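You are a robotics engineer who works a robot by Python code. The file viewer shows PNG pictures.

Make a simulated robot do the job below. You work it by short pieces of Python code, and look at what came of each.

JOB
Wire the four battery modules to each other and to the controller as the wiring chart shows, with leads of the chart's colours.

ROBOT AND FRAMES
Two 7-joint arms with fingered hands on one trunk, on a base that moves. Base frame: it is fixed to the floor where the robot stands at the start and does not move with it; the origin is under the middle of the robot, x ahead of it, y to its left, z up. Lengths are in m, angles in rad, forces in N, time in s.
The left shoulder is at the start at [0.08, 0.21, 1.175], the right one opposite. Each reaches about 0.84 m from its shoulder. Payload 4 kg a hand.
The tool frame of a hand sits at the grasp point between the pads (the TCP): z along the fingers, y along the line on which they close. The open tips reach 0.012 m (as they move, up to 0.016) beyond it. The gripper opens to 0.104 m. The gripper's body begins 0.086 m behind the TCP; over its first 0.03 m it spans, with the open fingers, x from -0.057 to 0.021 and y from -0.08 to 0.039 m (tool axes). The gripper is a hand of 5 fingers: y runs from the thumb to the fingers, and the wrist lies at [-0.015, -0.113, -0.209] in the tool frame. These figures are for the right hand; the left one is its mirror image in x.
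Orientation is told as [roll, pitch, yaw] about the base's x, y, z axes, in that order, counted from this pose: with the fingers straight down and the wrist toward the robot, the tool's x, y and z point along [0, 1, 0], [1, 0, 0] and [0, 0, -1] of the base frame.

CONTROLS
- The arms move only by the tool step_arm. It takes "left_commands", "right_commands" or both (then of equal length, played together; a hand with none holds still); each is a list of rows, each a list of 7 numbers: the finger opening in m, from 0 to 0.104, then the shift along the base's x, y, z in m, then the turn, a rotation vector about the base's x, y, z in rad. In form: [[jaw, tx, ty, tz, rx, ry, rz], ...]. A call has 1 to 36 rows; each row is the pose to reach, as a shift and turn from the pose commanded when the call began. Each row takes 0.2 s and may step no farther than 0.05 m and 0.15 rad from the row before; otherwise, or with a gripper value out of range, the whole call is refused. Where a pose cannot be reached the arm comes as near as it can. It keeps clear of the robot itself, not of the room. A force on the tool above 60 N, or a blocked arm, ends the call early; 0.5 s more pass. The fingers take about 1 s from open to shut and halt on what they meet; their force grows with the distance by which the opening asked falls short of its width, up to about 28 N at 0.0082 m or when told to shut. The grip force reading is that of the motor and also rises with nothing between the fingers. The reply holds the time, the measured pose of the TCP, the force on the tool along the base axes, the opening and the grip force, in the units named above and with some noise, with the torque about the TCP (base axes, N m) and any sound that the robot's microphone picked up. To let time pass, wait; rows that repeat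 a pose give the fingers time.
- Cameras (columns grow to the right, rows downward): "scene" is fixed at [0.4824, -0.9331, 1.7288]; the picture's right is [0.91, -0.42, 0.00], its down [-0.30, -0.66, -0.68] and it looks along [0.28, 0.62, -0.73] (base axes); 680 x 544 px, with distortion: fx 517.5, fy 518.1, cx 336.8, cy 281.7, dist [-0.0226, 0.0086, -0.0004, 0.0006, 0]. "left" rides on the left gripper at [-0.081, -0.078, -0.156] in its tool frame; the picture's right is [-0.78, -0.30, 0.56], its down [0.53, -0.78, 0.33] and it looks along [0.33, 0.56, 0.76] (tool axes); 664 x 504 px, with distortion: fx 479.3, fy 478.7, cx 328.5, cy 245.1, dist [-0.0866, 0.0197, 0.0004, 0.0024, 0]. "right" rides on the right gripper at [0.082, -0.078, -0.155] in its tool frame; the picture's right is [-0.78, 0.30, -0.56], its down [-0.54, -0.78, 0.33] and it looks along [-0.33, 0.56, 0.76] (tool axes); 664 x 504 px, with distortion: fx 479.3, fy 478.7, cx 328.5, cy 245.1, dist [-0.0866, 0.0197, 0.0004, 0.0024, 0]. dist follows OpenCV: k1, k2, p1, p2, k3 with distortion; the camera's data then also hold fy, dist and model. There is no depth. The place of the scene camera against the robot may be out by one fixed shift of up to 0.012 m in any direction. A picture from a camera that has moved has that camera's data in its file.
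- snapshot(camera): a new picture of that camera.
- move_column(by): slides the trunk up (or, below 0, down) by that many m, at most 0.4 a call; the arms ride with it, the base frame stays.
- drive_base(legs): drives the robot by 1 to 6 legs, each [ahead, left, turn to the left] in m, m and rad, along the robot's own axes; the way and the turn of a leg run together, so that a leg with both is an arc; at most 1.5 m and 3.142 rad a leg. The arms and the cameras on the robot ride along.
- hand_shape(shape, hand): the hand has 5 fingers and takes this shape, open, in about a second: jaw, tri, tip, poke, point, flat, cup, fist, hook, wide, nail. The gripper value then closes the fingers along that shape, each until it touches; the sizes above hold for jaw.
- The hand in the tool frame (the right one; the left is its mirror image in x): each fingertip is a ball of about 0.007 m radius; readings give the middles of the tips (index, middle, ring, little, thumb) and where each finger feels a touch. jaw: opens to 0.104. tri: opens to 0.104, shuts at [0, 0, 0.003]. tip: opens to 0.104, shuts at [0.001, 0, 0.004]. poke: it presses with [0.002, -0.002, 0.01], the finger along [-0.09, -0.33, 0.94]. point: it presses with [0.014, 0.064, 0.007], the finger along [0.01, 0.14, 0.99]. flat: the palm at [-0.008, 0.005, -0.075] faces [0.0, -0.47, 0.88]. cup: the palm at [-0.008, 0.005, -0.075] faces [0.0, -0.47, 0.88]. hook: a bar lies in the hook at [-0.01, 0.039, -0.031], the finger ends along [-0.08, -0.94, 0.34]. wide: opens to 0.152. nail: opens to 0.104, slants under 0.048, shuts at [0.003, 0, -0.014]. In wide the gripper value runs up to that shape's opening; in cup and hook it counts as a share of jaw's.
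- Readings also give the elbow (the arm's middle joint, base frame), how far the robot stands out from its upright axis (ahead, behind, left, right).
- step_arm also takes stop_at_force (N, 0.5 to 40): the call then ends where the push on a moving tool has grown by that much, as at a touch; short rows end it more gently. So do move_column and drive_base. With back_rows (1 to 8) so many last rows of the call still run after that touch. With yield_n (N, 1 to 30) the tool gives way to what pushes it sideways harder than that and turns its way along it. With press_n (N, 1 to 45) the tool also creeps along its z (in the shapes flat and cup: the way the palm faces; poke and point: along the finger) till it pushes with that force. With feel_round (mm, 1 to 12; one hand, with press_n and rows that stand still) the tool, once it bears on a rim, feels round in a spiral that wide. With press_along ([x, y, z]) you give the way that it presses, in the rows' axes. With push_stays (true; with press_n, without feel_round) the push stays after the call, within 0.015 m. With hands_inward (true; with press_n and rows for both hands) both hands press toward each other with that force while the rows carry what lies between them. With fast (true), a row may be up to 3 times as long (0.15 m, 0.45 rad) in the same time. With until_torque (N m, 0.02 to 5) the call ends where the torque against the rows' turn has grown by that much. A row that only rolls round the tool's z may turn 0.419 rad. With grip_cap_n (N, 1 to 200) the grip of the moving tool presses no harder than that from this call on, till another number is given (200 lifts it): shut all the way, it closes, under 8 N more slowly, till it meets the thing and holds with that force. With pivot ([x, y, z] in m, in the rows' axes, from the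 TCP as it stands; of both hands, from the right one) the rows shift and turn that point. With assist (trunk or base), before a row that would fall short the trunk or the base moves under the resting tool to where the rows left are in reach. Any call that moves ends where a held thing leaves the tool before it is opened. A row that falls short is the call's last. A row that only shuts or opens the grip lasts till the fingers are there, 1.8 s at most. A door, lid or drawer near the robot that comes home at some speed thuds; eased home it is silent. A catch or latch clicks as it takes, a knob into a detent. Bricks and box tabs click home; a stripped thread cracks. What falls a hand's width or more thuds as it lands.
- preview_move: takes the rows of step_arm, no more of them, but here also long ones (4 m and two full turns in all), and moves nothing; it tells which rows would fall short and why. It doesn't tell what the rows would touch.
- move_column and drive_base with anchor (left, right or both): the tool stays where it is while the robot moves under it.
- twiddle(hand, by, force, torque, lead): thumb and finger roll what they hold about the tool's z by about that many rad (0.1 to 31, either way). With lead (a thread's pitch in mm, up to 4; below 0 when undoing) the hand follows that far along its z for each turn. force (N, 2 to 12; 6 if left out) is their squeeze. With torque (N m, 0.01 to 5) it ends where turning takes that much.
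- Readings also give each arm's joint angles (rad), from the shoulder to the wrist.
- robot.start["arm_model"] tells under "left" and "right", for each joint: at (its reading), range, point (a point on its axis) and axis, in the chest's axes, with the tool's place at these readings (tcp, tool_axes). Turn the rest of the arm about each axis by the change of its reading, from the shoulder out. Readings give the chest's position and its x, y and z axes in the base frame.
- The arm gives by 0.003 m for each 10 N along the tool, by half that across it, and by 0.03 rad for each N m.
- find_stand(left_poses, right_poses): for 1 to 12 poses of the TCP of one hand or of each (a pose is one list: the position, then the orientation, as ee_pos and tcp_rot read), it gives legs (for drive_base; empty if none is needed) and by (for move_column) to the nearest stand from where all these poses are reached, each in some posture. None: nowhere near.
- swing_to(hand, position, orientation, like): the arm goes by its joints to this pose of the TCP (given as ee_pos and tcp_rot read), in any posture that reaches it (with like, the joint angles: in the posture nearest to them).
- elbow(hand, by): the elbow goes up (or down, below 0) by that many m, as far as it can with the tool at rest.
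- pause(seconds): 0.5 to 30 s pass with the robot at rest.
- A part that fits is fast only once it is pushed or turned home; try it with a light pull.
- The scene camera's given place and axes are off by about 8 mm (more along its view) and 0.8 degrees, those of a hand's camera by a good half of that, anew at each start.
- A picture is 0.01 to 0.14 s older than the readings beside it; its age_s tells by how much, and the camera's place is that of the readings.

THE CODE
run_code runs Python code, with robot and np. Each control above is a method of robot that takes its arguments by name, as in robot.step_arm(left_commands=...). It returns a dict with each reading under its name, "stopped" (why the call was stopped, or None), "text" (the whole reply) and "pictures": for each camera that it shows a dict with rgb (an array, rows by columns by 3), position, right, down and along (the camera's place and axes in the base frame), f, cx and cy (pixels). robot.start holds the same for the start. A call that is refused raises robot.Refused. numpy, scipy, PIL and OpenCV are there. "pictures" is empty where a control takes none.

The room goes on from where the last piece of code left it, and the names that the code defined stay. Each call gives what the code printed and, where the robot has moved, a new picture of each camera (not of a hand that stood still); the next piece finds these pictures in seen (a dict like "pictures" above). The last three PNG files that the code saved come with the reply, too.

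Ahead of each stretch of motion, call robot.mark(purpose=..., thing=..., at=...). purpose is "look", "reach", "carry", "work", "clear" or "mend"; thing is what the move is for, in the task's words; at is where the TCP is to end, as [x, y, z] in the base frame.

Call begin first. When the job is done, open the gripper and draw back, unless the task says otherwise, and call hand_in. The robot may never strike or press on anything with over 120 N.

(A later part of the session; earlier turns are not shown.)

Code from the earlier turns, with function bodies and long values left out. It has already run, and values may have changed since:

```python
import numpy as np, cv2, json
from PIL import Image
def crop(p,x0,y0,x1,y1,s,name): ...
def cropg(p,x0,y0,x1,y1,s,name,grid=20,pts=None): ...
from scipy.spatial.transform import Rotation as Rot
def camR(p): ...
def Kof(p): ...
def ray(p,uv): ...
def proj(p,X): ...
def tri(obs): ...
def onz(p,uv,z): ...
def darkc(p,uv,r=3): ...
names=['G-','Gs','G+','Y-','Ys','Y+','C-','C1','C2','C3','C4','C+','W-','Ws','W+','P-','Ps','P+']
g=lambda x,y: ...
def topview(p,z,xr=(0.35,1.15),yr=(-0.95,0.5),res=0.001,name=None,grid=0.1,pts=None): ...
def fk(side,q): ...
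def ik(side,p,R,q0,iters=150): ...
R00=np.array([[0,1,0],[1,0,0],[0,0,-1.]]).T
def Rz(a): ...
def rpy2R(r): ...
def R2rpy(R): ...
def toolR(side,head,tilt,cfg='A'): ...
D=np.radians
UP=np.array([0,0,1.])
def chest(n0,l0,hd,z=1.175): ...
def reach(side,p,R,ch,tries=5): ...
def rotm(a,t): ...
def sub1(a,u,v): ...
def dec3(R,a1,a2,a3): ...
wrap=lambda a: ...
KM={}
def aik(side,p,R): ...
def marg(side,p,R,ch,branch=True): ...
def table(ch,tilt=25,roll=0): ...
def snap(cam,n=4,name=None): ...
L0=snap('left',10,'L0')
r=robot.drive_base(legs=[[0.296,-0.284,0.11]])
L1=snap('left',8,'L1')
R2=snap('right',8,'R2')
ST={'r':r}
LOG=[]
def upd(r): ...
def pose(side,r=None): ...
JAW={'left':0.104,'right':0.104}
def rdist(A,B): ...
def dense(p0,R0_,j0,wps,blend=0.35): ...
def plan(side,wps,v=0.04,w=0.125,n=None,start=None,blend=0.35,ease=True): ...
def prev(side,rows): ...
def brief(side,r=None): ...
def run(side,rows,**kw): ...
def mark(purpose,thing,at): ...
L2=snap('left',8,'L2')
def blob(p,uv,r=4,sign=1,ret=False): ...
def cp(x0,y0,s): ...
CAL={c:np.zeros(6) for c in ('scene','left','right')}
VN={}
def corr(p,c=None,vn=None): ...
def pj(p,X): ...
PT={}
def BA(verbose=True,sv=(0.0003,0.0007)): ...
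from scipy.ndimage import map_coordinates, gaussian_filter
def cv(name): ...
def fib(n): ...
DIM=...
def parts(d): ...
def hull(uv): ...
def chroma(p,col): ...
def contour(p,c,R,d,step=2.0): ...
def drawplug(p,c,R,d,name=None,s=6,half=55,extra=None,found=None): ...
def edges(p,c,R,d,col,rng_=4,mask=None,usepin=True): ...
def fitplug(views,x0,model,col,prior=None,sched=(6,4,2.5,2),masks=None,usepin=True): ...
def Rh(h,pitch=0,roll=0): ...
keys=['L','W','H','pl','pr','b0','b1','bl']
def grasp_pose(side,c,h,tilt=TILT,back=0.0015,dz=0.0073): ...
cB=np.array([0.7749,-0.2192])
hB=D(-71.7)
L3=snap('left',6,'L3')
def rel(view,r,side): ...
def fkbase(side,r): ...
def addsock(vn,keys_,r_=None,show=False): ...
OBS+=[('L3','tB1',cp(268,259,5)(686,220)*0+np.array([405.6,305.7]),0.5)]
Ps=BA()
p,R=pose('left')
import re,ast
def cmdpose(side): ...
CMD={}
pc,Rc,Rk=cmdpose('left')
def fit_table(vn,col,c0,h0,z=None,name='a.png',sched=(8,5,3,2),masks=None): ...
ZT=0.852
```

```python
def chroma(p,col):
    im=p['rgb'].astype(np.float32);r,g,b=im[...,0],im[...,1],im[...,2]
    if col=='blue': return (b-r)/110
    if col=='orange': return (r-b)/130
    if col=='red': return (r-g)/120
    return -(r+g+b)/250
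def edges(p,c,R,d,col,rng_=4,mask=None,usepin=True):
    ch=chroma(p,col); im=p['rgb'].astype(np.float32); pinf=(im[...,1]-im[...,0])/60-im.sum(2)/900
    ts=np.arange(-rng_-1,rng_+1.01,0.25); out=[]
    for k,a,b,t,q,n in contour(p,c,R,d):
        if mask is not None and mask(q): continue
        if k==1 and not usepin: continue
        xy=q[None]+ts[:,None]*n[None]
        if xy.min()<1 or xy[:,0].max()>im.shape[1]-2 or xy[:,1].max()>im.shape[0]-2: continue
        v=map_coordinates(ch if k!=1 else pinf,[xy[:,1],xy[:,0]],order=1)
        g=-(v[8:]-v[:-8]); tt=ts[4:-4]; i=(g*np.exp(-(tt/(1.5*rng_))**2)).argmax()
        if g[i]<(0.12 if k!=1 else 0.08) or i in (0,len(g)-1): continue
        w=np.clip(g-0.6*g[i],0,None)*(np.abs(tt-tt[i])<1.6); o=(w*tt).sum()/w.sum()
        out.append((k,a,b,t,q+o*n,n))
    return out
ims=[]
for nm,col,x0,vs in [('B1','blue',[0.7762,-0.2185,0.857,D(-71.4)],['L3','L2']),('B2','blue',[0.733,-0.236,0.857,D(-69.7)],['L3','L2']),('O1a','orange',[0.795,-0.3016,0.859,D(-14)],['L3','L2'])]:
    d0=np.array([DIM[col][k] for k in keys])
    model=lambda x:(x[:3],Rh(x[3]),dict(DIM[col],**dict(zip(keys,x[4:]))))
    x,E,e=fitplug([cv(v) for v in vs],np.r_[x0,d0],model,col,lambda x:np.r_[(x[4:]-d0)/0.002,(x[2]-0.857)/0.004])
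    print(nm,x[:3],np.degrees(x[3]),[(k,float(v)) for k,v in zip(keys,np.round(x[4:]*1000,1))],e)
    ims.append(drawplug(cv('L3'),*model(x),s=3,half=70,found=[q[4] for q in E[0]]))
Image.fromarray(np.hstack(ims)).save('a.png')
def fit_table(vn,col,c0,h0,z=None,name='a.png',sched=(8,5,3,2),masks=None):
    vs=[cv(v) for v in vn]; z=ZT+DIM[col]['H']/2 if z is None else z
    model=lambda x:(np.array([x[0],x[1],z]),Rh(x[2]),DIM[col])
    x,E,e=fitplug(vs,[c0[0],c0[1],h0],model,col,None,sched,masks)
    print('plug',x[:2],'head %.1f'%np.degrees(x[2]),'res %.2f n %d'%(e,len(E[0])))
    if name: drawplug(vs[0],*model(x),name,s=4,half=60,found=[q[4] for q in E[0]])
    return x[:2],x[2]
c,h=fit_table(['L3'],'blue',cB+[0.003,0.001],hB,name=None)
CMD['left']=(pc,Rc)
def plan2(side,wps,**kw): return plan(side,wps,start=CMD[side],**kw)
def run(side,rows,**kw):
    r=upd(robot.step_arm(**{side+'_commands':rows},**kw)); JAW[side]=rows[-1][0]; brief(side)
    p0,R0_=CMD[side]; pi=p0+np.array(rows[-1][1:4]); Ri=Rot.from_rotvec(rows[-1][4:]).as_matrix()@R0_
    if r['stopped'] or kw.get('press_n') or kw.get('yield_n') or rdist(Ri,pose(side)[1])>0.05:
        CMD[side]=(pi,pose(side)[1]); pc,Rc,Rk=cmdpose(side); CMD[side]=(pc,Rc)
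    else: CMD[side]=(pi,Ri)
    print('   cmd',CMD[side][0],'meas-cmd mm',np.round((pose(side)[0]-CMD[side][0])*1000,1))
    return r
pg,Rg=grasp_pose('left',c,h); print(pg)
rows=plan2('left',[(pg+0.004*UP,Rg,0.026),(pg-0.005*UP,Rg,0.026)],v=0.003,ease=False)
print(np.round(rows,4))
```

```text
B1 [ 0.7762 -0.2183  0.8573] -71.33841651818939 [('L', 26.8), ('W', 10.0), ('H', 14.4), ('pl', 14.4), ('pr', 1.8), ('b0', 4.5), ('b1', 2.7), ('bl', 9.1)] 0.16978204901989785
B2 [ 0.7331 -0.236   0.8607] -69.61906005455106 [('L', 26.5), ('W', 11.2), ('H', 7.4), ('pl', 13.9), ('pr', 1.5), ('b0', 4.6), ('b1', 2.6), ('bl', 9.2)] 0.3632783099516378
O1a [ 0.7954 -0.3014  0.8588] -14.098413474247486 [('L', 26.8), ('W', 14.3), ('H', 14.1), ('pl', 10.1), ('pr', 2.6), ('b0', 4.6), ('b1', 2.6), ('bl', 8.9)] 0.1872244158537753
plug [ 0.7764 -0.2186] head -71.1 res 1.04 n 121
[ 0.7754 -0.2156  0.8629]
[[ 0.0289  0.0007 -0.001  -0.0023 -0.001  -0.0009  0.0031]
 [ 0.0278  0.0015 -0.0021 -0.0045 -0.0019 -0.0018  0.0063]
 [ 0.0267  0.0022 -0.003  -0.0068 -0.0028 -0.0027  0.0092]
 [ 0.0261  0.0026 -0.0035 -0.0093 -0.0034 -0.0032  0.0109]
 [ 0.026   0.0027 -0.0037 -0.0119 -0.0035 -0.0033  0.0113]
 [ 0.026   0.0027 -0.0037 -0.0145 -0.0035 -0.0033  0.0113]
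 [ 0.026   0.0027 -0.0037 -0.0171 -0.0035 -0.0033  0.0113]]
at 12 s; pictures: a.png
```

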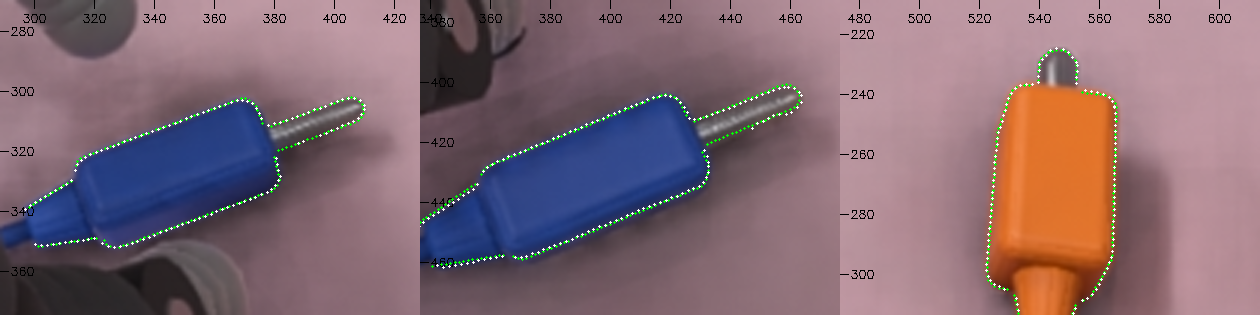

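```python
p0,R0_=CMD['left']; rv=Rot.from_matrix(Rg@R0_.T).as_rotvec(); dl=pg-p0
rows=[[0.026,*(dl*[f,f,0]+[0,0,z]),*(rv*f)] for f,z in [(0.5,-0.003),(0.9,-0.006),(1,-0.008)]+[(1,-0.008-0.0012*i) for i in range(1,9)]]
r=run('left',rows,stop_at_force=2.0)
print(r['text'])
```

```text
left t 14.0 stop stopped in row 9 (left hand): the force on the tool changed by as much as was asked; the commanded pose now lies on the row's line, as far along as the tool got pos [ 0.7754 -0.2149  0.863 ] rpy [-0.441, 0.004, 0.327] F [0.2, -0.3, -0.6] T [-0.01, 0.02, 0.0] w 0.0242 gf 0.0
   q [0.813, 0.419, -1.635, 1.717, -0.03, -1.049, 1.346] elbow [0.4254, 0.0582, 0.9954] tips [0.0005, 0.0201, 0.0046] [-0.0008, -0.0216, 0.003] chest z 1.2706
   >> ["left joints allow a turn about the tool's z of: [6.283, -2.269]", "stopped in row 9 (left hand): the force on the tool changed by as much as was asked; the commanded pose now lies on the row's line, as far along as the tool got"]
   cmd [ 0.7755 -0.2154  0.8625] meas-cmd mm [-0.1  0.5  0.5]
time: 14.0
left_ee_pos: [0.7754, -0.2149, 0.863]
left_tcp_rot: [-0.441, 0.004, 0.327]
left_ft_force: [0.2, -0.3, -0.6]
left_torque: [-0.01, 0.02, 0.0]
left_grip_width: 0.0242
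left_gripper_force: 0.0
left_shape: tip
left_fingertips: [[0.0005, 0.0201, 0.0046], [0.0096, -0.0037, -0.0469], [0.0245, -0.007, -0.0547], [0.0369, -0.0082, -0.0622], [-0.0008, -0.0216, 0.003]]
left_joint angles: [0.813, 0.419, -1.635, 1.717, -0.03, -1.049, 1.346]
left_elbow: [0.4254, 0.0582, 0.9954]
right_ee_pos: [0.7528, -0.6637, 1.2768]
right_tcp_rot: [0.001, 0.003, 0.109]
right_ft_force: [-0.1, 0.5, 0.1]
right_torque: [0.0, 0.02, 0.0]
right_grip_width: 0.104
right_gripper_force: 0.1
right_shape: tip
right_fingertips: [[0.0001, 0.0575, 0.0023], [-0.0086, -0.0042, -0.0468], [-0.0243, -0.007, -0.0547], [-0.037, -0.0079, -0.061], [-0.0002, -0.0595, 0.0014]]
right_joint angles: [1.307, 1.468, -0.49, 1.623, 1.332, -2.011, 0.096]
right_elbow: [0.5114, -0.7467, 1.2249]
left joints allow a turn about the tool's z of: [6.283, -2.269]
trunk travel left (down, up): [-0.645, 0.195]
robot x, y, heading: [0.3092, -0.2669, 0.108]
stands out: [0.512, 0.27, 0.384, 0.56]
chest position: [0.313, -0.2702, 1.2706]
chest axes: [[0.9942, 0.1074, -0.002], [-0.1074, 0.9942, 0.0012], [0.0021, -0.001, 1.0]]
stopped in row 9 (left hand): the force on the tool changed by as much as was asked; the commanded pose now lies on the row's line, as far along as the tool got
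at 14 s; pictures: scene, left
```

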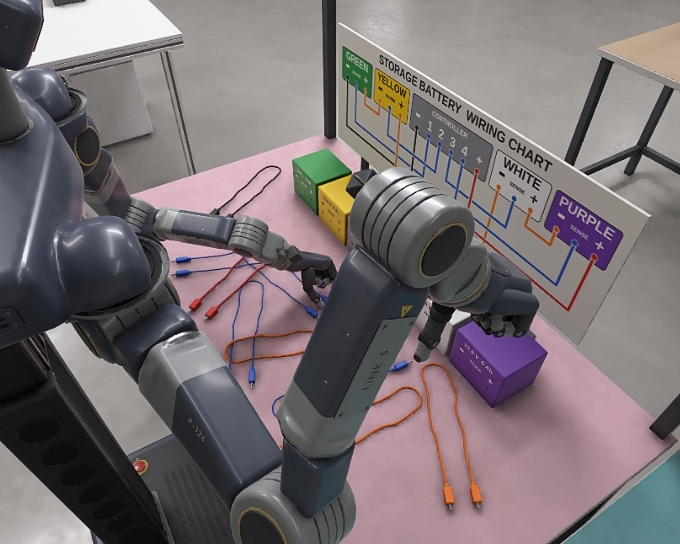

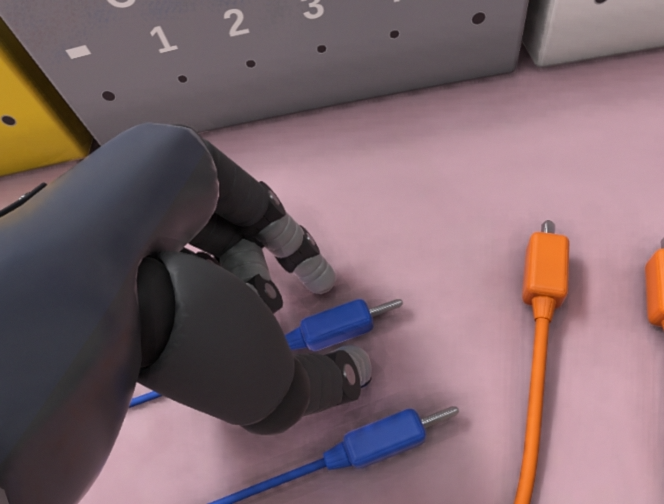

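```python
L4=snap('left',4,'L4')
ZT=0.8512
r=run('left',[[0.014,0,0,0.0003,0,0,0],[0.0,0,0,0.0003,0,0,0]])
L5=snap('left',6,'L5')
p,R=pose('left');tips=np.array(ST['r']['left_fingertips'])[[0,4]]@R.T+p
drawplug(cv('L5'),np.r_[c,0.8573],Rh(h),DIM['blue'],'a.png',s=4,half=80,extra=pj(cv('L5'),tips));
```

```text
left t 15.3 stop None pos [ 0.7747 -0.2138  0.8638] rpy [-0.442, 0.004, 0.327] F [-0.4, 0.0, -0.3] T [0.03, 0.02, -0.02] w 0.0103 gf 27.7
   q [0.819, 0.415, -1.641, 1.719, -0.033, -1.047, 1.346] elbow [0.4268, 0.0579, 0.9966] tips [-0.0021, 0.0106, 0.0023] [0.0034, -0.0092, 0.0011] chest z 1.2707
   >> ['left_touch: [[0.0002, 0.0064, 0.0032], -, -, -, [0.0018, -0.0055, 0.0023]]', "left joints allow a turn about the tool's z of: [6.283, -2.269]"]
   cmd [ 0.7755 -0.2154  0.8628] meas-cmd mm [-0.8  1.6  1. ]
at 16 s; pictures: scene, left, a.png
```

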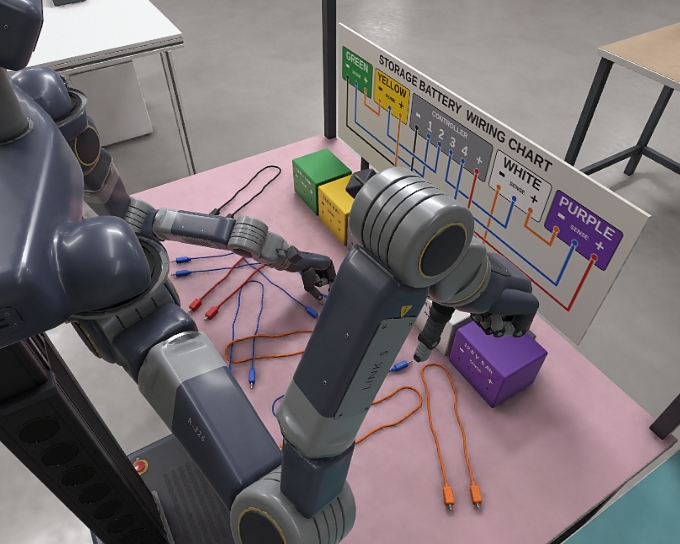

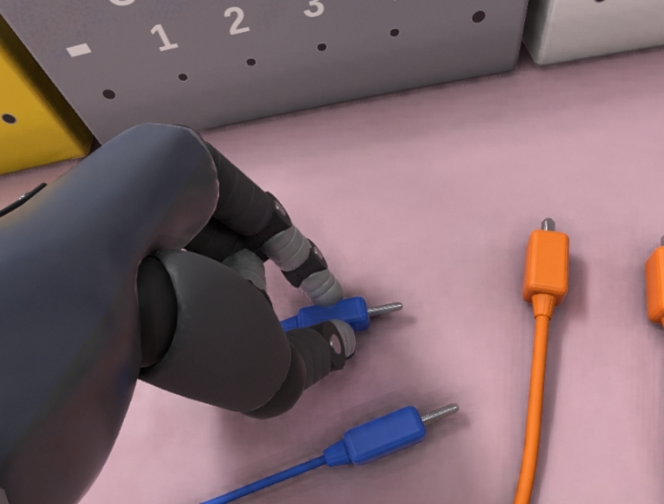

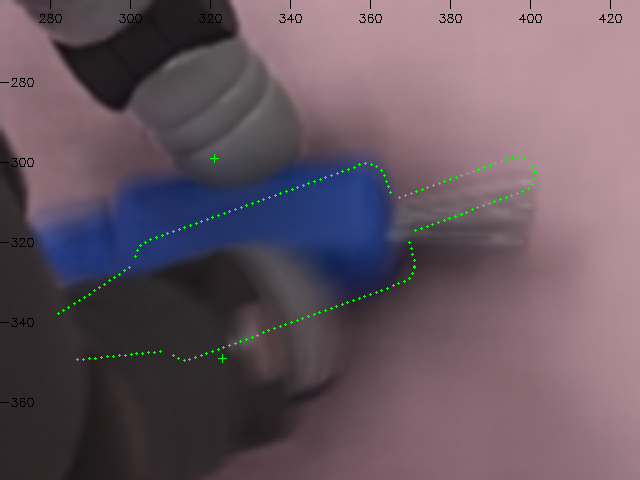

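```python
ims=[]
for i in range(3):
    p=snap('left',1,'L6'); print(p['position'],p['age_s'])
    ims.append(drawplug(cv('L6'),np.r_[c,0.8573],Rh(h),DIM['blue'],None,s=3,half=70))
ims.append(drawplug(cv('L4'),np.r_[c,0.8573],Rh(h),DIM['blue'],None,s=3,half=70))
Image.fromarray(np.vstack([np.hstack(ims[:2]),np.hstack(ims[2:])])).save('a.png')
```

```text
[ 0.7053 -0.2473  1.0387] 0.095
[ 0.7053 -0.2473  1.0387] 0.095
[ 0.7053 -0.2473  1.0387] 0.095
at 16 s; pictures: a.png
```

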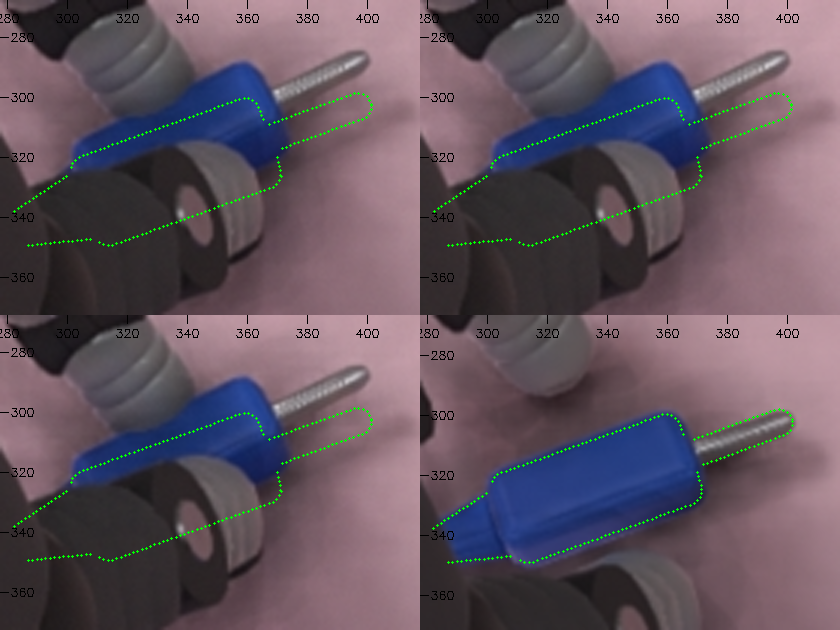

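```python
r=upd(robot.pause(seconds=0.5)); brief('left')
ims=[]
for i in range(4):
    p=snap('left',1,'L6'); print(p['position'],p['age_s'])
    ims.append(drawplug(cv('L6'),np.r_[c,0.8573],Rh(h),DIM['blue'],None,s=2,half=70))
Image.fromarray(np.hstack(ims)).save('a.png')
```

```text
left t 16.6 stop None pos [ 0.7748 -0.2138  0.8635] rpy [-0.442, 0.004, 0.327] F [0.0, -0.4, 0.4] T [-0.02, -0.02, -0.02] w 0.0106 gf 27.8
   q [0.819, 0.415, -1.641, 1.717, -0.033, -1.047, 1.346] elbow [0.4268, 0.0579, 0.9966] tips [-0.001, 0.0099, 0.003] [-0.0031, -0.0105, 0.0021] chest z 1.2707
   >> ['left_touch: [[-0.0012, 0.0065, 0.0023], -, -, -, [-0.003, -0.0046, 0.0013]]']
[ 0.7053 -0.2474  1.0387] 0.102
[ 0.7053 -0.2474  1.0387] 0.102
[ 0.7053 -0.2474  1.0387] 0.102
[ 0.7053 -0.2474  1.0387] 0.102
at 17 s; pictures: scene, a.png
```

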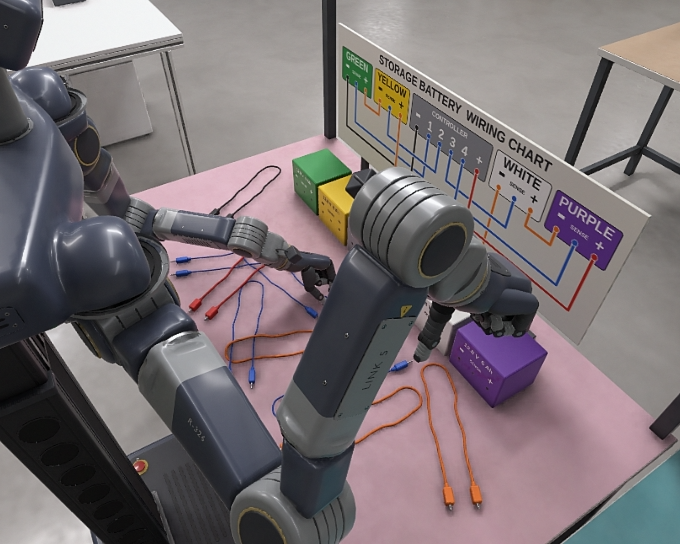

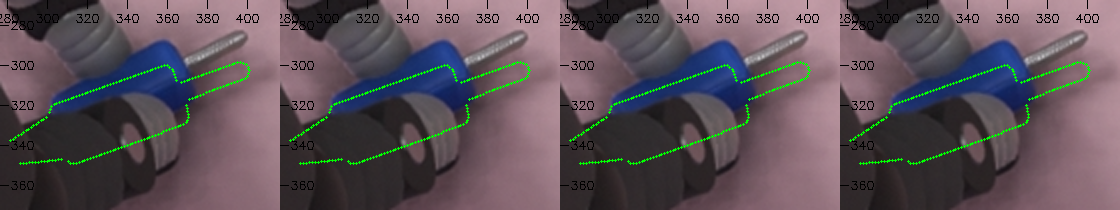

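```python
L6=snap('left',6,'L6')
def finger_mask(side,p):
    P,R=pose(side);T=np.array(ST['r'][side+'_fingertips'])[[0,4]]
    uv=pj(p,T@R.T+P); s=1 if side=='left' else -1
    ui=uv[0]+[3*s,-11]; ut=uv[1]+[3*s,-12]
    def m(q):
        if np.linalg.norm(q-ui)<21: return True
        if np.linalg.norm(q-ut)<27: return True
        if s*(q[0]-ut[0])<0 and q[1]>ut[1]-27+0.18*s*(ut[0]-q[0]): return True
        if s*(q[0]-ut[0])<-52: return True
        return False
    return m
DIM['blue'].update(L=0.0266,W=0.0102,H=0.0135,pl=0.0142,pr=0.00175,b0=0.0045,b1=0.0026)
DIM['orange'].update(L=0.0267,W=0.0143,H=0.0141,pl=0.0101,pr=0.0026,b0=0.0046,b1=0.0026)
v=cv('L6');mk=finger_mask('left',v);ims=[]
model=lambda x:(x[:3],Rh(x[3],x[4],x[5]),DIM['blue'])
c0=np.r_[c+[0.002,0],0.858]
for sp in (0.002,0.1):
    x,E,e=fitplug([v],np.r_[c0,h+D(8),0,0],model,'blue',lambda x:np.r_[(x[2]-0.858)/(sp*0.03),x[4]/sp,x[5]/sp],(8,6,4,2.5,2),[mk])
    print(x[:3],np.degrees(x[3:]),e,len(E[0]))
    ims.append(drawplug(v,*model(x),None,s=5,half=60,found=[q[4] for q in E[0]]))
Image.fromarray(np.hstack(ims)).save('a.png')
```

```text
[ 0.7798 -0.2199  0.858 ] [-62.6717  -0.0409  -0.0242] 0.2409979869605283 60
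[ 0.7797 -0.2198  0.8583] [-64.229   -3.5231  -1.6741] 0.16701787467503784 61
at 17 s; pictures: a.png
```

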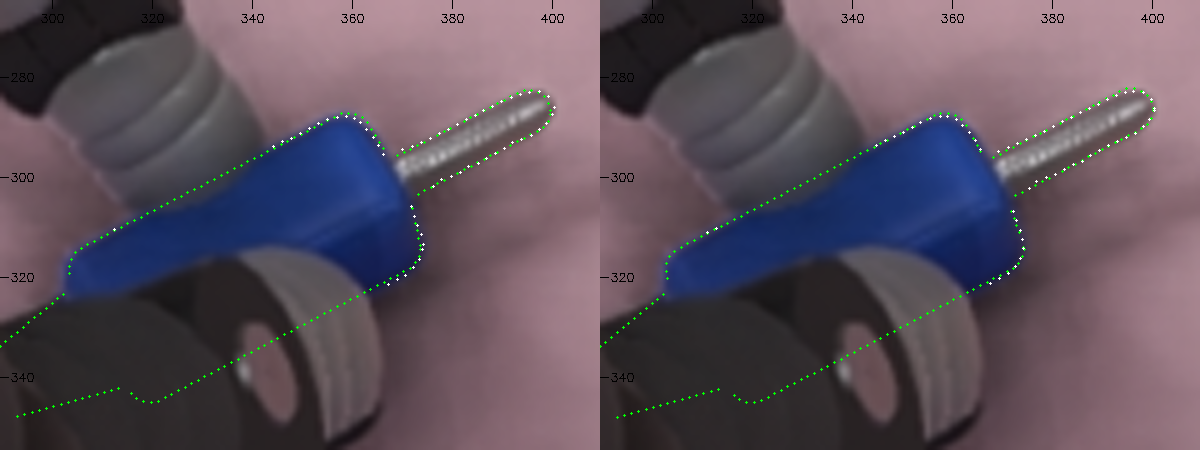

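```python
addsock('L4',['Y+','C-','C1','C2','C3','C4','C+'])
Ps=BA(False)
def rowframe():
    S=np.array([PT[k] for k in names]);k=np.polyfit(S[:,1],S[:,0],1)[0];h=np.arctan(-k)
    return h,np.array([np.cos(h),np.sin(h),0]),np.array([-np.sin(h),np.cos(h),0])
HN,NN,LL=rowframe();print(np.degrees(HN),PT['Ys'],CAL['left'])
v=cv('L6');mk=finger_mask('left',v)
x,E,e=fitplug([v],np.r_[c0,h+D(8),0,0],model,'blue',lambda x:np.r_[(x[2]-0.8582)/0.0001,x[4]/0.004,x[5]/0.004],(8,6,4,2.5,2),[mk])
print(x[:3],np.degrees(x[3:]))
cw,Rw,_=model(x)
INH={'c':camR(v).T@(cw-v['position']),'R':camR(v).T@Rw}   # plug in the camera frame
def target(side,cw,Rw,col,sk,gap,level=False):
    p0,R0_=CMD[side]; tip=cw+Rw[:,0]*(DIM[col]['L']/2+DIM[col]['pl']); a=Rw[:,0]
    dR=Rz(wrap(HN-np.arctan2(a[1],a[0])))
    if level: dR=rotm(LL,np.arcsin(a[2]))[0]@dR
    return PT[sk]-gap*NN-dR@(tip-p0),dR@R0_
pt,Rt=target('left',cw,Rw,'blue','Ys',0.025)
p0,R0_=CMD['left']
mid=lambda A,B,t:Rot.from_rotvec(Rot.from_matrix(B@A.T).as_rotvec()*t).as_matrix()@A
rows=plan2('left',[(p0+[0,0.005,0.065],mid(R0_,Rt,0.1),0),(pt-0.025*NN+0.035*UP,Rt,0),(pt,Rt,0)],v=0.03,w=0.11)
rows+=[rows[-1]]*2
print(len(rows),pt,R2rpy(Rt),prev('left',rows))
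mark('carry','blue lead plug to yellow SENSE',pt)
r=run('left',rows)
L7=snap('left',6,'L7')
v=cv('L7');cw=v['position']+camR(v)@INH['c'];Rw=camR(v)@INH['R']
drawplug(v,cw,Rw,DIM['blue'],'a.png',s=4,half=120,extra=pj(v,np.array([PT[k] for k in names])));
```

```text
Y+ none
C- [108.1  95.6] d [1.9 1. ] pk 197 area 87
C1 [182.1  78.5] d [1.9 1.4] pk 196 area 44
C2 [250.3  63.3] d [1.5 1.4] pk 196 area 46
C3 [321.2  48.5] d [1.4 1.7] pk 198 area 47
C4 [394.   33.8] d [1.  1.9] pk 194 area 50
C+ [478.1  17.9] d [0.8 2.1] pk 190 area 110
6.871491103792647 [ 0.8816 -0.0023  0.8908] [ 0.0009  0.0047  0.0028 -0.0056  0.0015 -0.006 ]
[ 0.7795 -0.2202  0.8582] [-62.5533  -0.1956  -0.0988]
17 [ 0.8236 -0.0107  0.8952] [-0.441   0.004   1.5387] every row is in reach
left fingertips at the last pose, as now bent (base frame): [[0.826, -0.001, 0.893], [0.79, -0.012, 0.945], [0.773, -0.013, 0.944], [0.759, -0.015, 0.943], [0.827, -0.021, 0.895]]
left t 20.2 stop None pos [ 0.8217 -0.0109  0.8953] rpy [-0.439, 0.003, 1.541] F [0.6, 0.2, 0.3] T [0.02, -0.01, 0.0] w 0.0102 gf 27.6
   q [0.482, 0.504, -1.1, 1.546, -0.316, -1.717, 2.103] elbow [0.4691, 0.0376, 1.0056] tips [-0.0008, 0.0114, 0.0029] [0.0016, -0.0083, 0.0014] chest z 1.2705
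   >> ['left_touch: [[-0.0011, 0.0072, 0.0028], -, -, -, [0.0015, -0.0051, 0.0018]]', "left joints allow a turn about the tool's z of: [6.283, -1.047]"]
   cmd [ 0.8236 -0.0107  0.8952] meas-cmd mm [-1.9 -0.2  0.1]
Traceback (most recent call last):
  File "code25", line 28, in <module>
    drawplug(v,cw,Rw,DIM['blue'],'a.png',s=4,half=120,extra=pj(v,np.array([PT[k] for k in names])));
    ~~~~~~~~^^^^^^^^^^^^^^^^^^^^^^^^^^^^^^^^^^^^^^^^^^^^^^^^^^^^^^^^^^^^^^^^^^^^^^^^^^^^^^^^^^^^^^^
  File "code14", line 48, in drawplug
    im=cropg(p,x0,y0,x0+2*half,y0+1.5*half,s,None,pts=extra)
  File "code2", line 24, in cropg
    cv2.drawMarker(c,(X,Y),(0,255,0),cv2.MARKER_CROSS,9,1)
    ~~~~~~~~~~~~~~^^^^^^^^^^^^^^^^^^^^^^^^^^^^^^^^^^^^^^^^
cv2.error: OpenCV(4.12.0) :-1: error: (-5:Bad argument) in function 'drawMarker'
> Overload resolution failed:
>  - Can't parse 'position'. Sequence item with index 0 has a wrong type
>  - Can't parse 'position'. Sequence item with index 0 has a wrong type
at 20 s; pictures: scene, left
```

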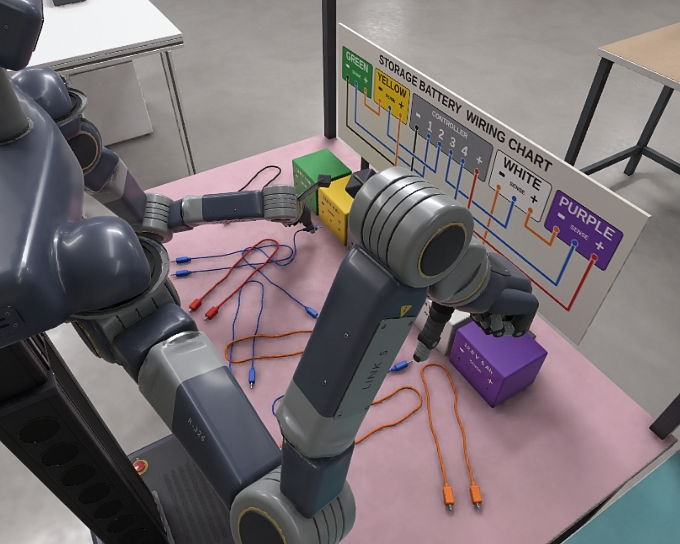

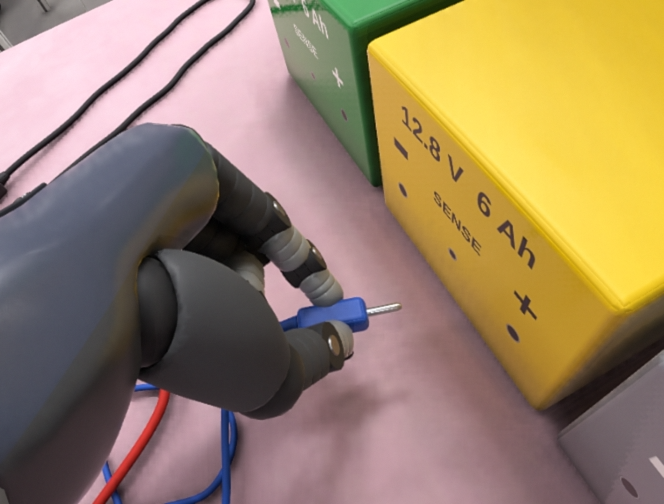

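```python
def cropg(p,x0,y0,x1,y1,s,name,grid=20,pts=None):
    im=p['rgb'] if isinstance(p,dict) else p
    x0=max(0,int(x0));y0=max(0,int(y0));x1=min(im.shape[1],int(x1));y1=min(im.shape[0],int(y1))
    c=cv2.resize(im[y0:y1,x0:x1],None,fx=s,fy=s,interpolation=cv2.INTER_CUBIC).copy()
    if grid:
        for x in range((x0//grid+1)*grid,x1,grid):
            X=int((x-x0+0.5)*s); cv2.line(c,(X,0),(X,8),(0,0,0),1); cv2.putText(c,str(x),(X-12,22),0,0.4,(0,0,0),1)
        for y in range((y0//grid+1)*grid,y1,grid):
            Y=int((y-y0+0.5)*s); cv2.line(c,(0,Y),(8,Y),(0,0,0),1); cv2.putText(c,str(y),(10,Y+4),0,0.4,(0,0,0),1)
    if pts is not None:
        for q in pts:
            if not np.all(np.abs(q)<3000): continue
            cv2.drawMarker(c,(int((q[0]-x0+0.5)*s),int((q[1]-y0+0.5)*s)),(0,255,0),cv2.MARKER_CROSS,9,1)
    if name: Image.fromarray(c).save(name)
    return c
L8=snap('left',6,'L8');print(L7['position'],L8['position'],np.abs(L7['rgb'].astype(float)-L8['rgb'])[280:340,300:410].mean())
addsock('L8',['G+','Y-','Ys','Y+','C-'])
v=cv('L8');cw=v['position']+camR(v)@INH['c'];Rw=camR(v)@INH['R'];mk=finger_mask('left',v)
e0=Rot.from_matrix(Rw).as_euler('ZYX');print(cw,np.degrees(e0))
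ims=[]
for sp in (0.002,0.1):
    x,E,e=fitplug([v],np.r_[cw,e0[0]-D(13),e0[1],e0[2]],model,'blue',lambda x:np.r_[(x[2]-cw[2])/(sp*0.03),x[4]/sp,x[5]/sp],(8,6,4,2.5,2),[mk])
    c_,R_,d_=model(x);print(x[:3],np.degrees(x[3:]),e,len(E[0]),'tip',c_+R_[:,0]*0.0275)
    ims.append(drawplug(v,*model(x),None,s=5,half=60,found=[q[4] for q in E[0]]))
Image.fromarray(np.hstack(ims)).save('a.png')
```

```text
[ 0.8281 -0.0868  1.0713] [ 0.8281 -0.0868  1.0713] 4.593636363636364
G+ [367.5 109.9] d [20.9 -7.3] pk 241 area 230
Y- [402.4 189.7] d [-3.7 -2.8] pk 213 area 42
Ys [452.1 253.8] d [-4.3 -3.4] pk 204 area 25
Y+ [512.5 332.8] d [-4.8 -4.2] pk 192 area 83
C- none
[ 0.828  -0.0077  0.8908] [ 6.9594  0.014  -0.0654]
[ 0.8253 -0.0077  0.8908] [-10.933   -0.0024   0.0103] 0.10447655955469055 70 tip [ 0.8523 -0.0129  0.8908]
[ 0.8253 -0.008   0.8915] [-10.4387   1.2701   1.7846] 0.12538143249492045 69 tip [ 0.8524 -0.013   0.8909]
at 20 s; pictures: a.png
```

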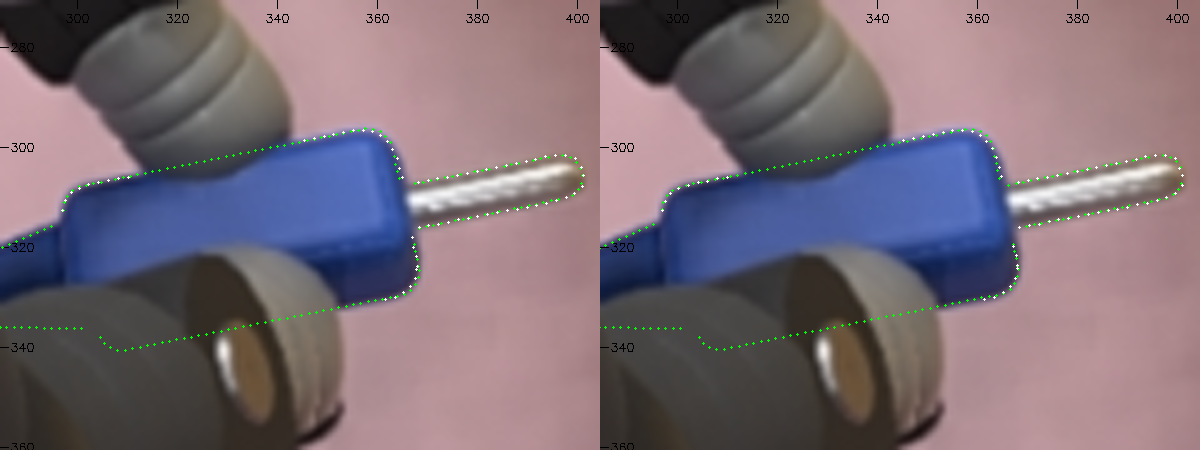

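```python
OBS[:]=[o for o in OBS if not(o[0]=='L8' and o[1]=='G+')]
Ps=BA(False);print(CAL['left'],VN['L8'],PT['Ys'],Ps['Ys'])
p0,R0_=CMD['left']
rows=plan2('left',[(p0+0.002*NN+0.003*LL,Rz(D(8.5))@R0_,0)],n=3);rows+=[rows[-1]]*3
r=run('left',rows,grip_cap_n=12)
def inhand(side,col,vn,c0=None,R0=None,show=True,sp=0.06,sz=0.002,dy=(0,),half=60):
    v=cv(vn);mk=finger_mask(side,v)
    if c0 is None: c0=v['position']+camR(v)@INH['c'];R0=camR(v)@INH['R']
    e0=Rot.from_matrix(R0).as_euler('ZYX');model=lambda x:(x[:3],Rh(x[3],x[4],x[5]),DIM[col]);best=None
    for d in dy:
        x,E,e=fitplug([v],np.r_[c0,e0[0]+D(d),e0[1],e0[2]],model,col,lambda x:np.r_[(x[2]-c0[2])/sz,(x[4]-e0[1])/sp,(x[5]-e0[2])/sp],(9,6,4,2.5,2),[mk])
        sc=len(E[0])-60*e
        if best is None or sc>best[0]: best=(sc,x,E,e)
    sc,x,E,e=best; c_,R_,d_=model(x); tip=c_+R_[:,0]*(d_['L']/2+d_['pl'])
    P,R=pose(side)
    print('c',x[:3],'ypr',np.round(np.degrees(x[3:]),1),'res %.2f n %d'%(e,len(E[0])),'tip',tip,'in tool: c',np.round(R.T@(c_-P)*1000,1),'yaw %.1f'%np.degrees(np.arcsin(R[:,1]@R_[:,0])))
    if show: drawplug(v,c_,R_,d_,'a.png',s=4,half=half,found=[q[4] for q in E[0]],extra=pj(v,np.array([PT[k] for k in names])))
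    return c_,R_,tip
snap('left',1,'La');inhand('left','blue','La',dy=(0,-9,-18),show=False)
snap('left',5,'L9');cw,Rw,tip=inhand('left','blue','L9',dy=(0,-9,-18))
```

```text
[ 0.0004  0.0062  0.0016 -0.0055  0.002  -0.0057] [ 0.     -0.     -0.     -0.0001  0.     -0.    ] [ 0.8799 -0.0019  0.891 ] [0.0005 0.0005 0.0015]
left t 21.7 stop None pos [ 0.8232 -0.0078  0.8955] rpy [-0.437, -0.002, 1.692] F [0.2, -0.7, 0.1] T [0.02, 0.02, 0.07] w 0.0121 gf 11.9
   q [0.368, 0.555, -1.025, 1.459, -0.302, -1.817, 2.231] elbow [0.4913, 0.0344, 1.0128] tips [-0.0008, 0.0114, 0.0029] [-0.0024, -0.011, 0.0024] chest z 1.2705
   >> ['left_touch: [[-0.0019, 0.0062, 0.0028], -, -, -, [-0.0013, -0.0066, 0.0016]]', "left joints allow a turn about the tool's z of: [6.283, -2.269]"]
   cmd [ 0.8252 -0.0075  0.8952] meas-cmd mm [-2.  -0.3  0.3]
c [ 0.8285 -0.0086  0.8937] ypr [10.6 -1.5  0.8] res 0.14 n 64 tip [ 0.8555 -0.0036  0.8945] in tool: c [-3.9 -1.5  3.8] yaw 3.6
c [ 0.8285 -0.0086  0.8936] ypr [10.4 -1.9  0.8] res 0.17 n 64 tip [ 0.8556 -0.0036  0.8946] in tool: c [-3.9 -1.4  3.9] yaw 3.4
at 22 s; pictures: scene, left, a.png
```

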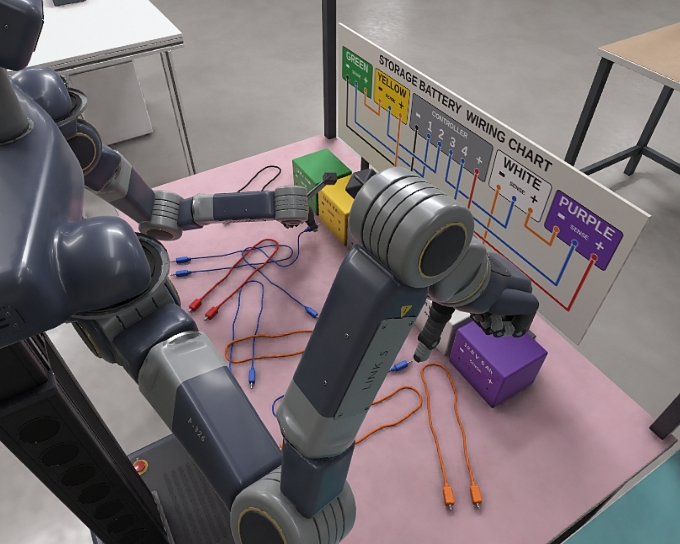

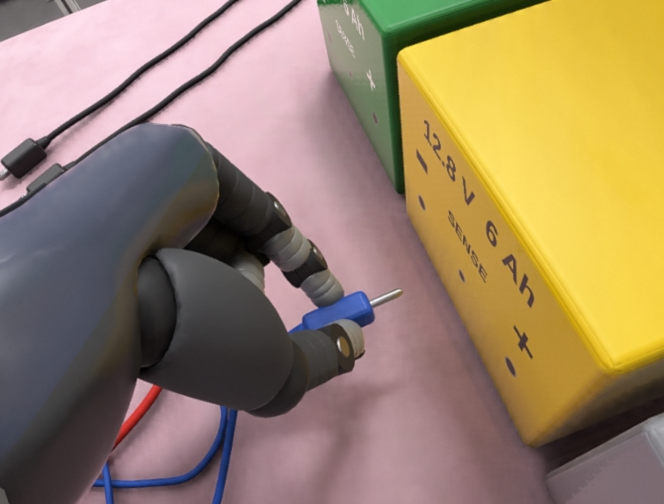

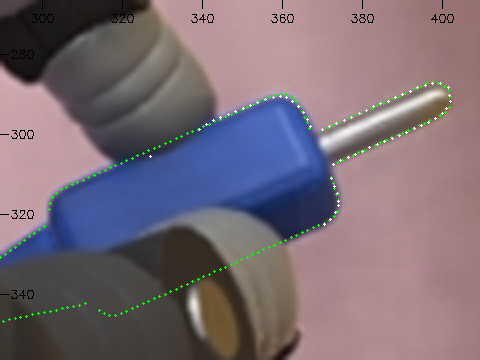

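```python
S3=snap('scene',16,'S3');v=cv('S3')
a=drawplug(v,cw,Rw,DIM['blue'],None,s=10,half=28,extra=pj(v,np.array([PT[k] for k in names])))
u=pj(v,cw+Rw[:,0]*0.005)[0];b=cropg(v,int(u[0]-28),int(u[1]-21),int(u[0]-28)+56,int(u[1]-21)+42,10,None)
Image.fromarray(np.hstack([a,b])).save('a.png')
for vn in ('L6','L8','L9'):
    v=cv(vn);print(vn,v['position'])
```

```text
L6 [ 0.7009 -0.2471  1.0341]
L8 [ 0.8263 -0.0908  1.0666]
L9 [ 0.8406 -0.0883  1.0671]
at 22 s; pictures: a.png
```

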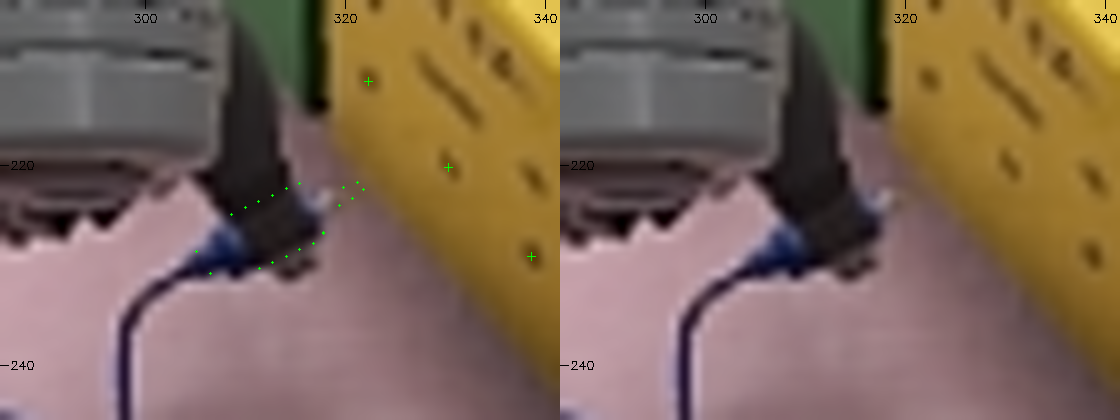

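```python
def camrel(side):
    v=corr(snap(side,1));P,R=pose(side);return R.T@(v['position']-P),R.T@camR(v),v
CR={s:camrel(s) for s in ('left','right')}
def viewat(side,P,R):
    t,Rc,v=CR[side];q=dict(v);q['position']=P+R@t;q['right'],q['down'],q['along']=(R@Rc).T;return q
CH=(np.array(ST['r']['chest position']),np.array(ST['r']['chest axes']).T)
camp=np.array([0.67,-0.60,1.06])
for yaw,ph,tl in [(60,25,0),(70,25,0),(70,35,0),(80,30,0),(70,30,15),(80,30,-15)]:
    R=Rz(D(yaw))@rotm(np.array([0,1.,0]),-D(ph))[0]@rotm(np.array([1.,0,0]),D(tl))[0]@R00
    P=camp-R@CR['right'][0]; m=marg('right',P,R,CH)
    print(yaw,ph,tl,P,'wrist',P+R@KM['right']['w'],'m %.2f'%m[0],m[2],np.round(pj(viewat('right',P,R),np.array([PT[k] for k in ('G-','Ys','C2','C4')]))).tolist())
```

```text
60 25 0 [ 0.8073 -0.52    0.9466] wrist [ 0.7247 -0.6932  1.0882] m 0.50 [ 0.4437 -0.6185  1.0118] [[147.0, -74.0], [181.0, -12.0], [230.0, 75.0], [256.0, 121.0]]
70 25 0 [ 0.7914 -0.4974  0.9466] wrist [ 0.7401 -0.6822  1.0882] m 0.50 [ 0.4483 -0.6424  1.0278] [[231.0, -11.0], [258.0, 45.0], [296.0, 127.0], [317.0, 172.0]]
70 35 0 [ 0.7974 -0.4808  0.9723] wrist [ 0.7387 -0.6861  1.0785] m 0.50 [ 0.4501 -0.6274  1.018 ] [[178.0, 66.0], [206.0, 119.0], [247.0, 196.0], [270.0, 239.0]]
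80 30 0 [ 0.7733 -0.4686  0.959 ] wrist [ 0.7529 -0.671   1.0835] m 0.50 [ 0.4549 -0.6624  1.0445] [[277.0, 84.0], [299.0, 135.0], [332.0, 213.0], [351.0, 258.0]]
70 30 15 [ 0.7554 -0.4664  0.9461] wrist [ 0.7524 -0.6753  1.061 ] m 0.48 [ 0.4523 -0.6651  1.0464] [[278.0, 88.0], [310.0, 133.0], [360.0, 202.0], [388.0, 241.0]]
80 30 -15 [ 0.8095 -0.4882  0.9815] wrist [ 0.7355 -0.6795  1.1031] m 0.51 [ 0.4491 -0.6354  1.023 ] [[204.0, 24.0], [219.0, 83.0], [241.0, 169.0], [254.0, 217.0]]
at 22 s; pictures: none, as the robot has not moved
```

```python
CMD['right']=pose('right');pc,Rc,Rk=cmdpose('right');CMD['right']=(pc,Rc);print(pc,R2rpy(Rc),R2rpy(Rk))
Ro=Rz(D(69))@rotm(np.array([0,1.,0]),-D(35))[0]@R00; Po=camp-Ro@CR['right'][0]
rows=plan2('right',[(Po,Ro,0.09)]);rows+=[rows[-1]]*2
print(len(rows),prev('right',rows))
mark('look','blue lead plug and yellow SENSE socket',Po)
r=run('right',rows)
R3=snap('right',12,'R3');L10=snap('left',5,'L10');brief('left')
cw,Rw,tip=inhand('left','blue','L10',cw,Rw,show=False)
v=cv('R3');u=pj(v,tip)[0]
a=drawplug(v,cw,Rw,DIM['blue'],None,s=8,half=36,extra=pj(v,np.array([PT[k] for k in names])))
u=pj(v,cw+Rw[:,0]*0.005)[0];b=cropg(v,int(u[0]-36),int(u[1]-27),int(u[0]-36)+72,int(u[1]-27)+54,8,None)
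Image.fromarray(np.hstack([a,b])).save('a.png')
```

```text
[ 0.7513 -0.662   1.2778] [0.001 0.003 0.109] [ 0.     -0.0025  0.1064]
14 every row is in reach
right fingertips at the last pose, as now bent (base frame): [[0.817, -0.438, 1.004], [0.797, -0.515, 1.009], [0.809, -0.527, 1.013], [0.818, -0.535, 1.018], [0.782, -0.528, 0.936]]
right t 25.2 stop None pos [ 0.7998 -0.4837  0.9736] rpy [0.002, -0.614, 1.203] F [-0.3, -0.3, 0.3] T [-0.01, 0.01, -0.04] w 0.0891 gf 0.1
   q [1.304, 0.559, -0.906, 1.396, 1.688, -1.553, -1.381] elbow [0.4529, -0.6135, 1.008] tips [0.0013, 0.0521, 0.0043] [-0.0007, -0.0525, 0.0028] chest z 1.2702
   >> ['left_touch: [[-0.0012, 0.0057, 0.0034], -, -, -, [-0.0011, -0.0065, 0.0027]]', "right joints allow a turn about the tool's z of: [3.665, -1.92]"]
   cmd [ 0.7994 -0.4831  0.9723] meas-cmd mm [ 0.4 -0.6  1.3]
left t 25.2 stop None pos [ 0.8232 -0.0075  0.8953] rpy [-0.437, -0.002, 1.692] F [-0.4, -0.7, 0.1] T [0.01, 0.01, 0.03] w 0.0121 gf 11.9
   q [0.368, 0.553, -1.025, 1.457, -0.302, -1.815, 2.232] elbow [0.4909, 0.0302, 1.0082] tips [-0.0008, 0.0114, 0.0029] [-0.001, -0.0115, 0.0016] chest z 1.2702
   >> ['left_touch: [[-0.0012, 0.0057, 0.0034], -, -, -, [-0.0011, -0.0065, 0.0027]]', "right joints allow a turn about the tool's z of: [3.665, -1.92]"]
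c [ 0.8279 -0.0089  0.8943] ypr [ 7.5 -0.6  1.6] res 0.18 n 71 tip [ 0.8551 -0.0053  0.8946] in tool: c [-3.6 -2.   2.8] yaw 0.6
at 25 s; pictures: scene, right, a.png
```

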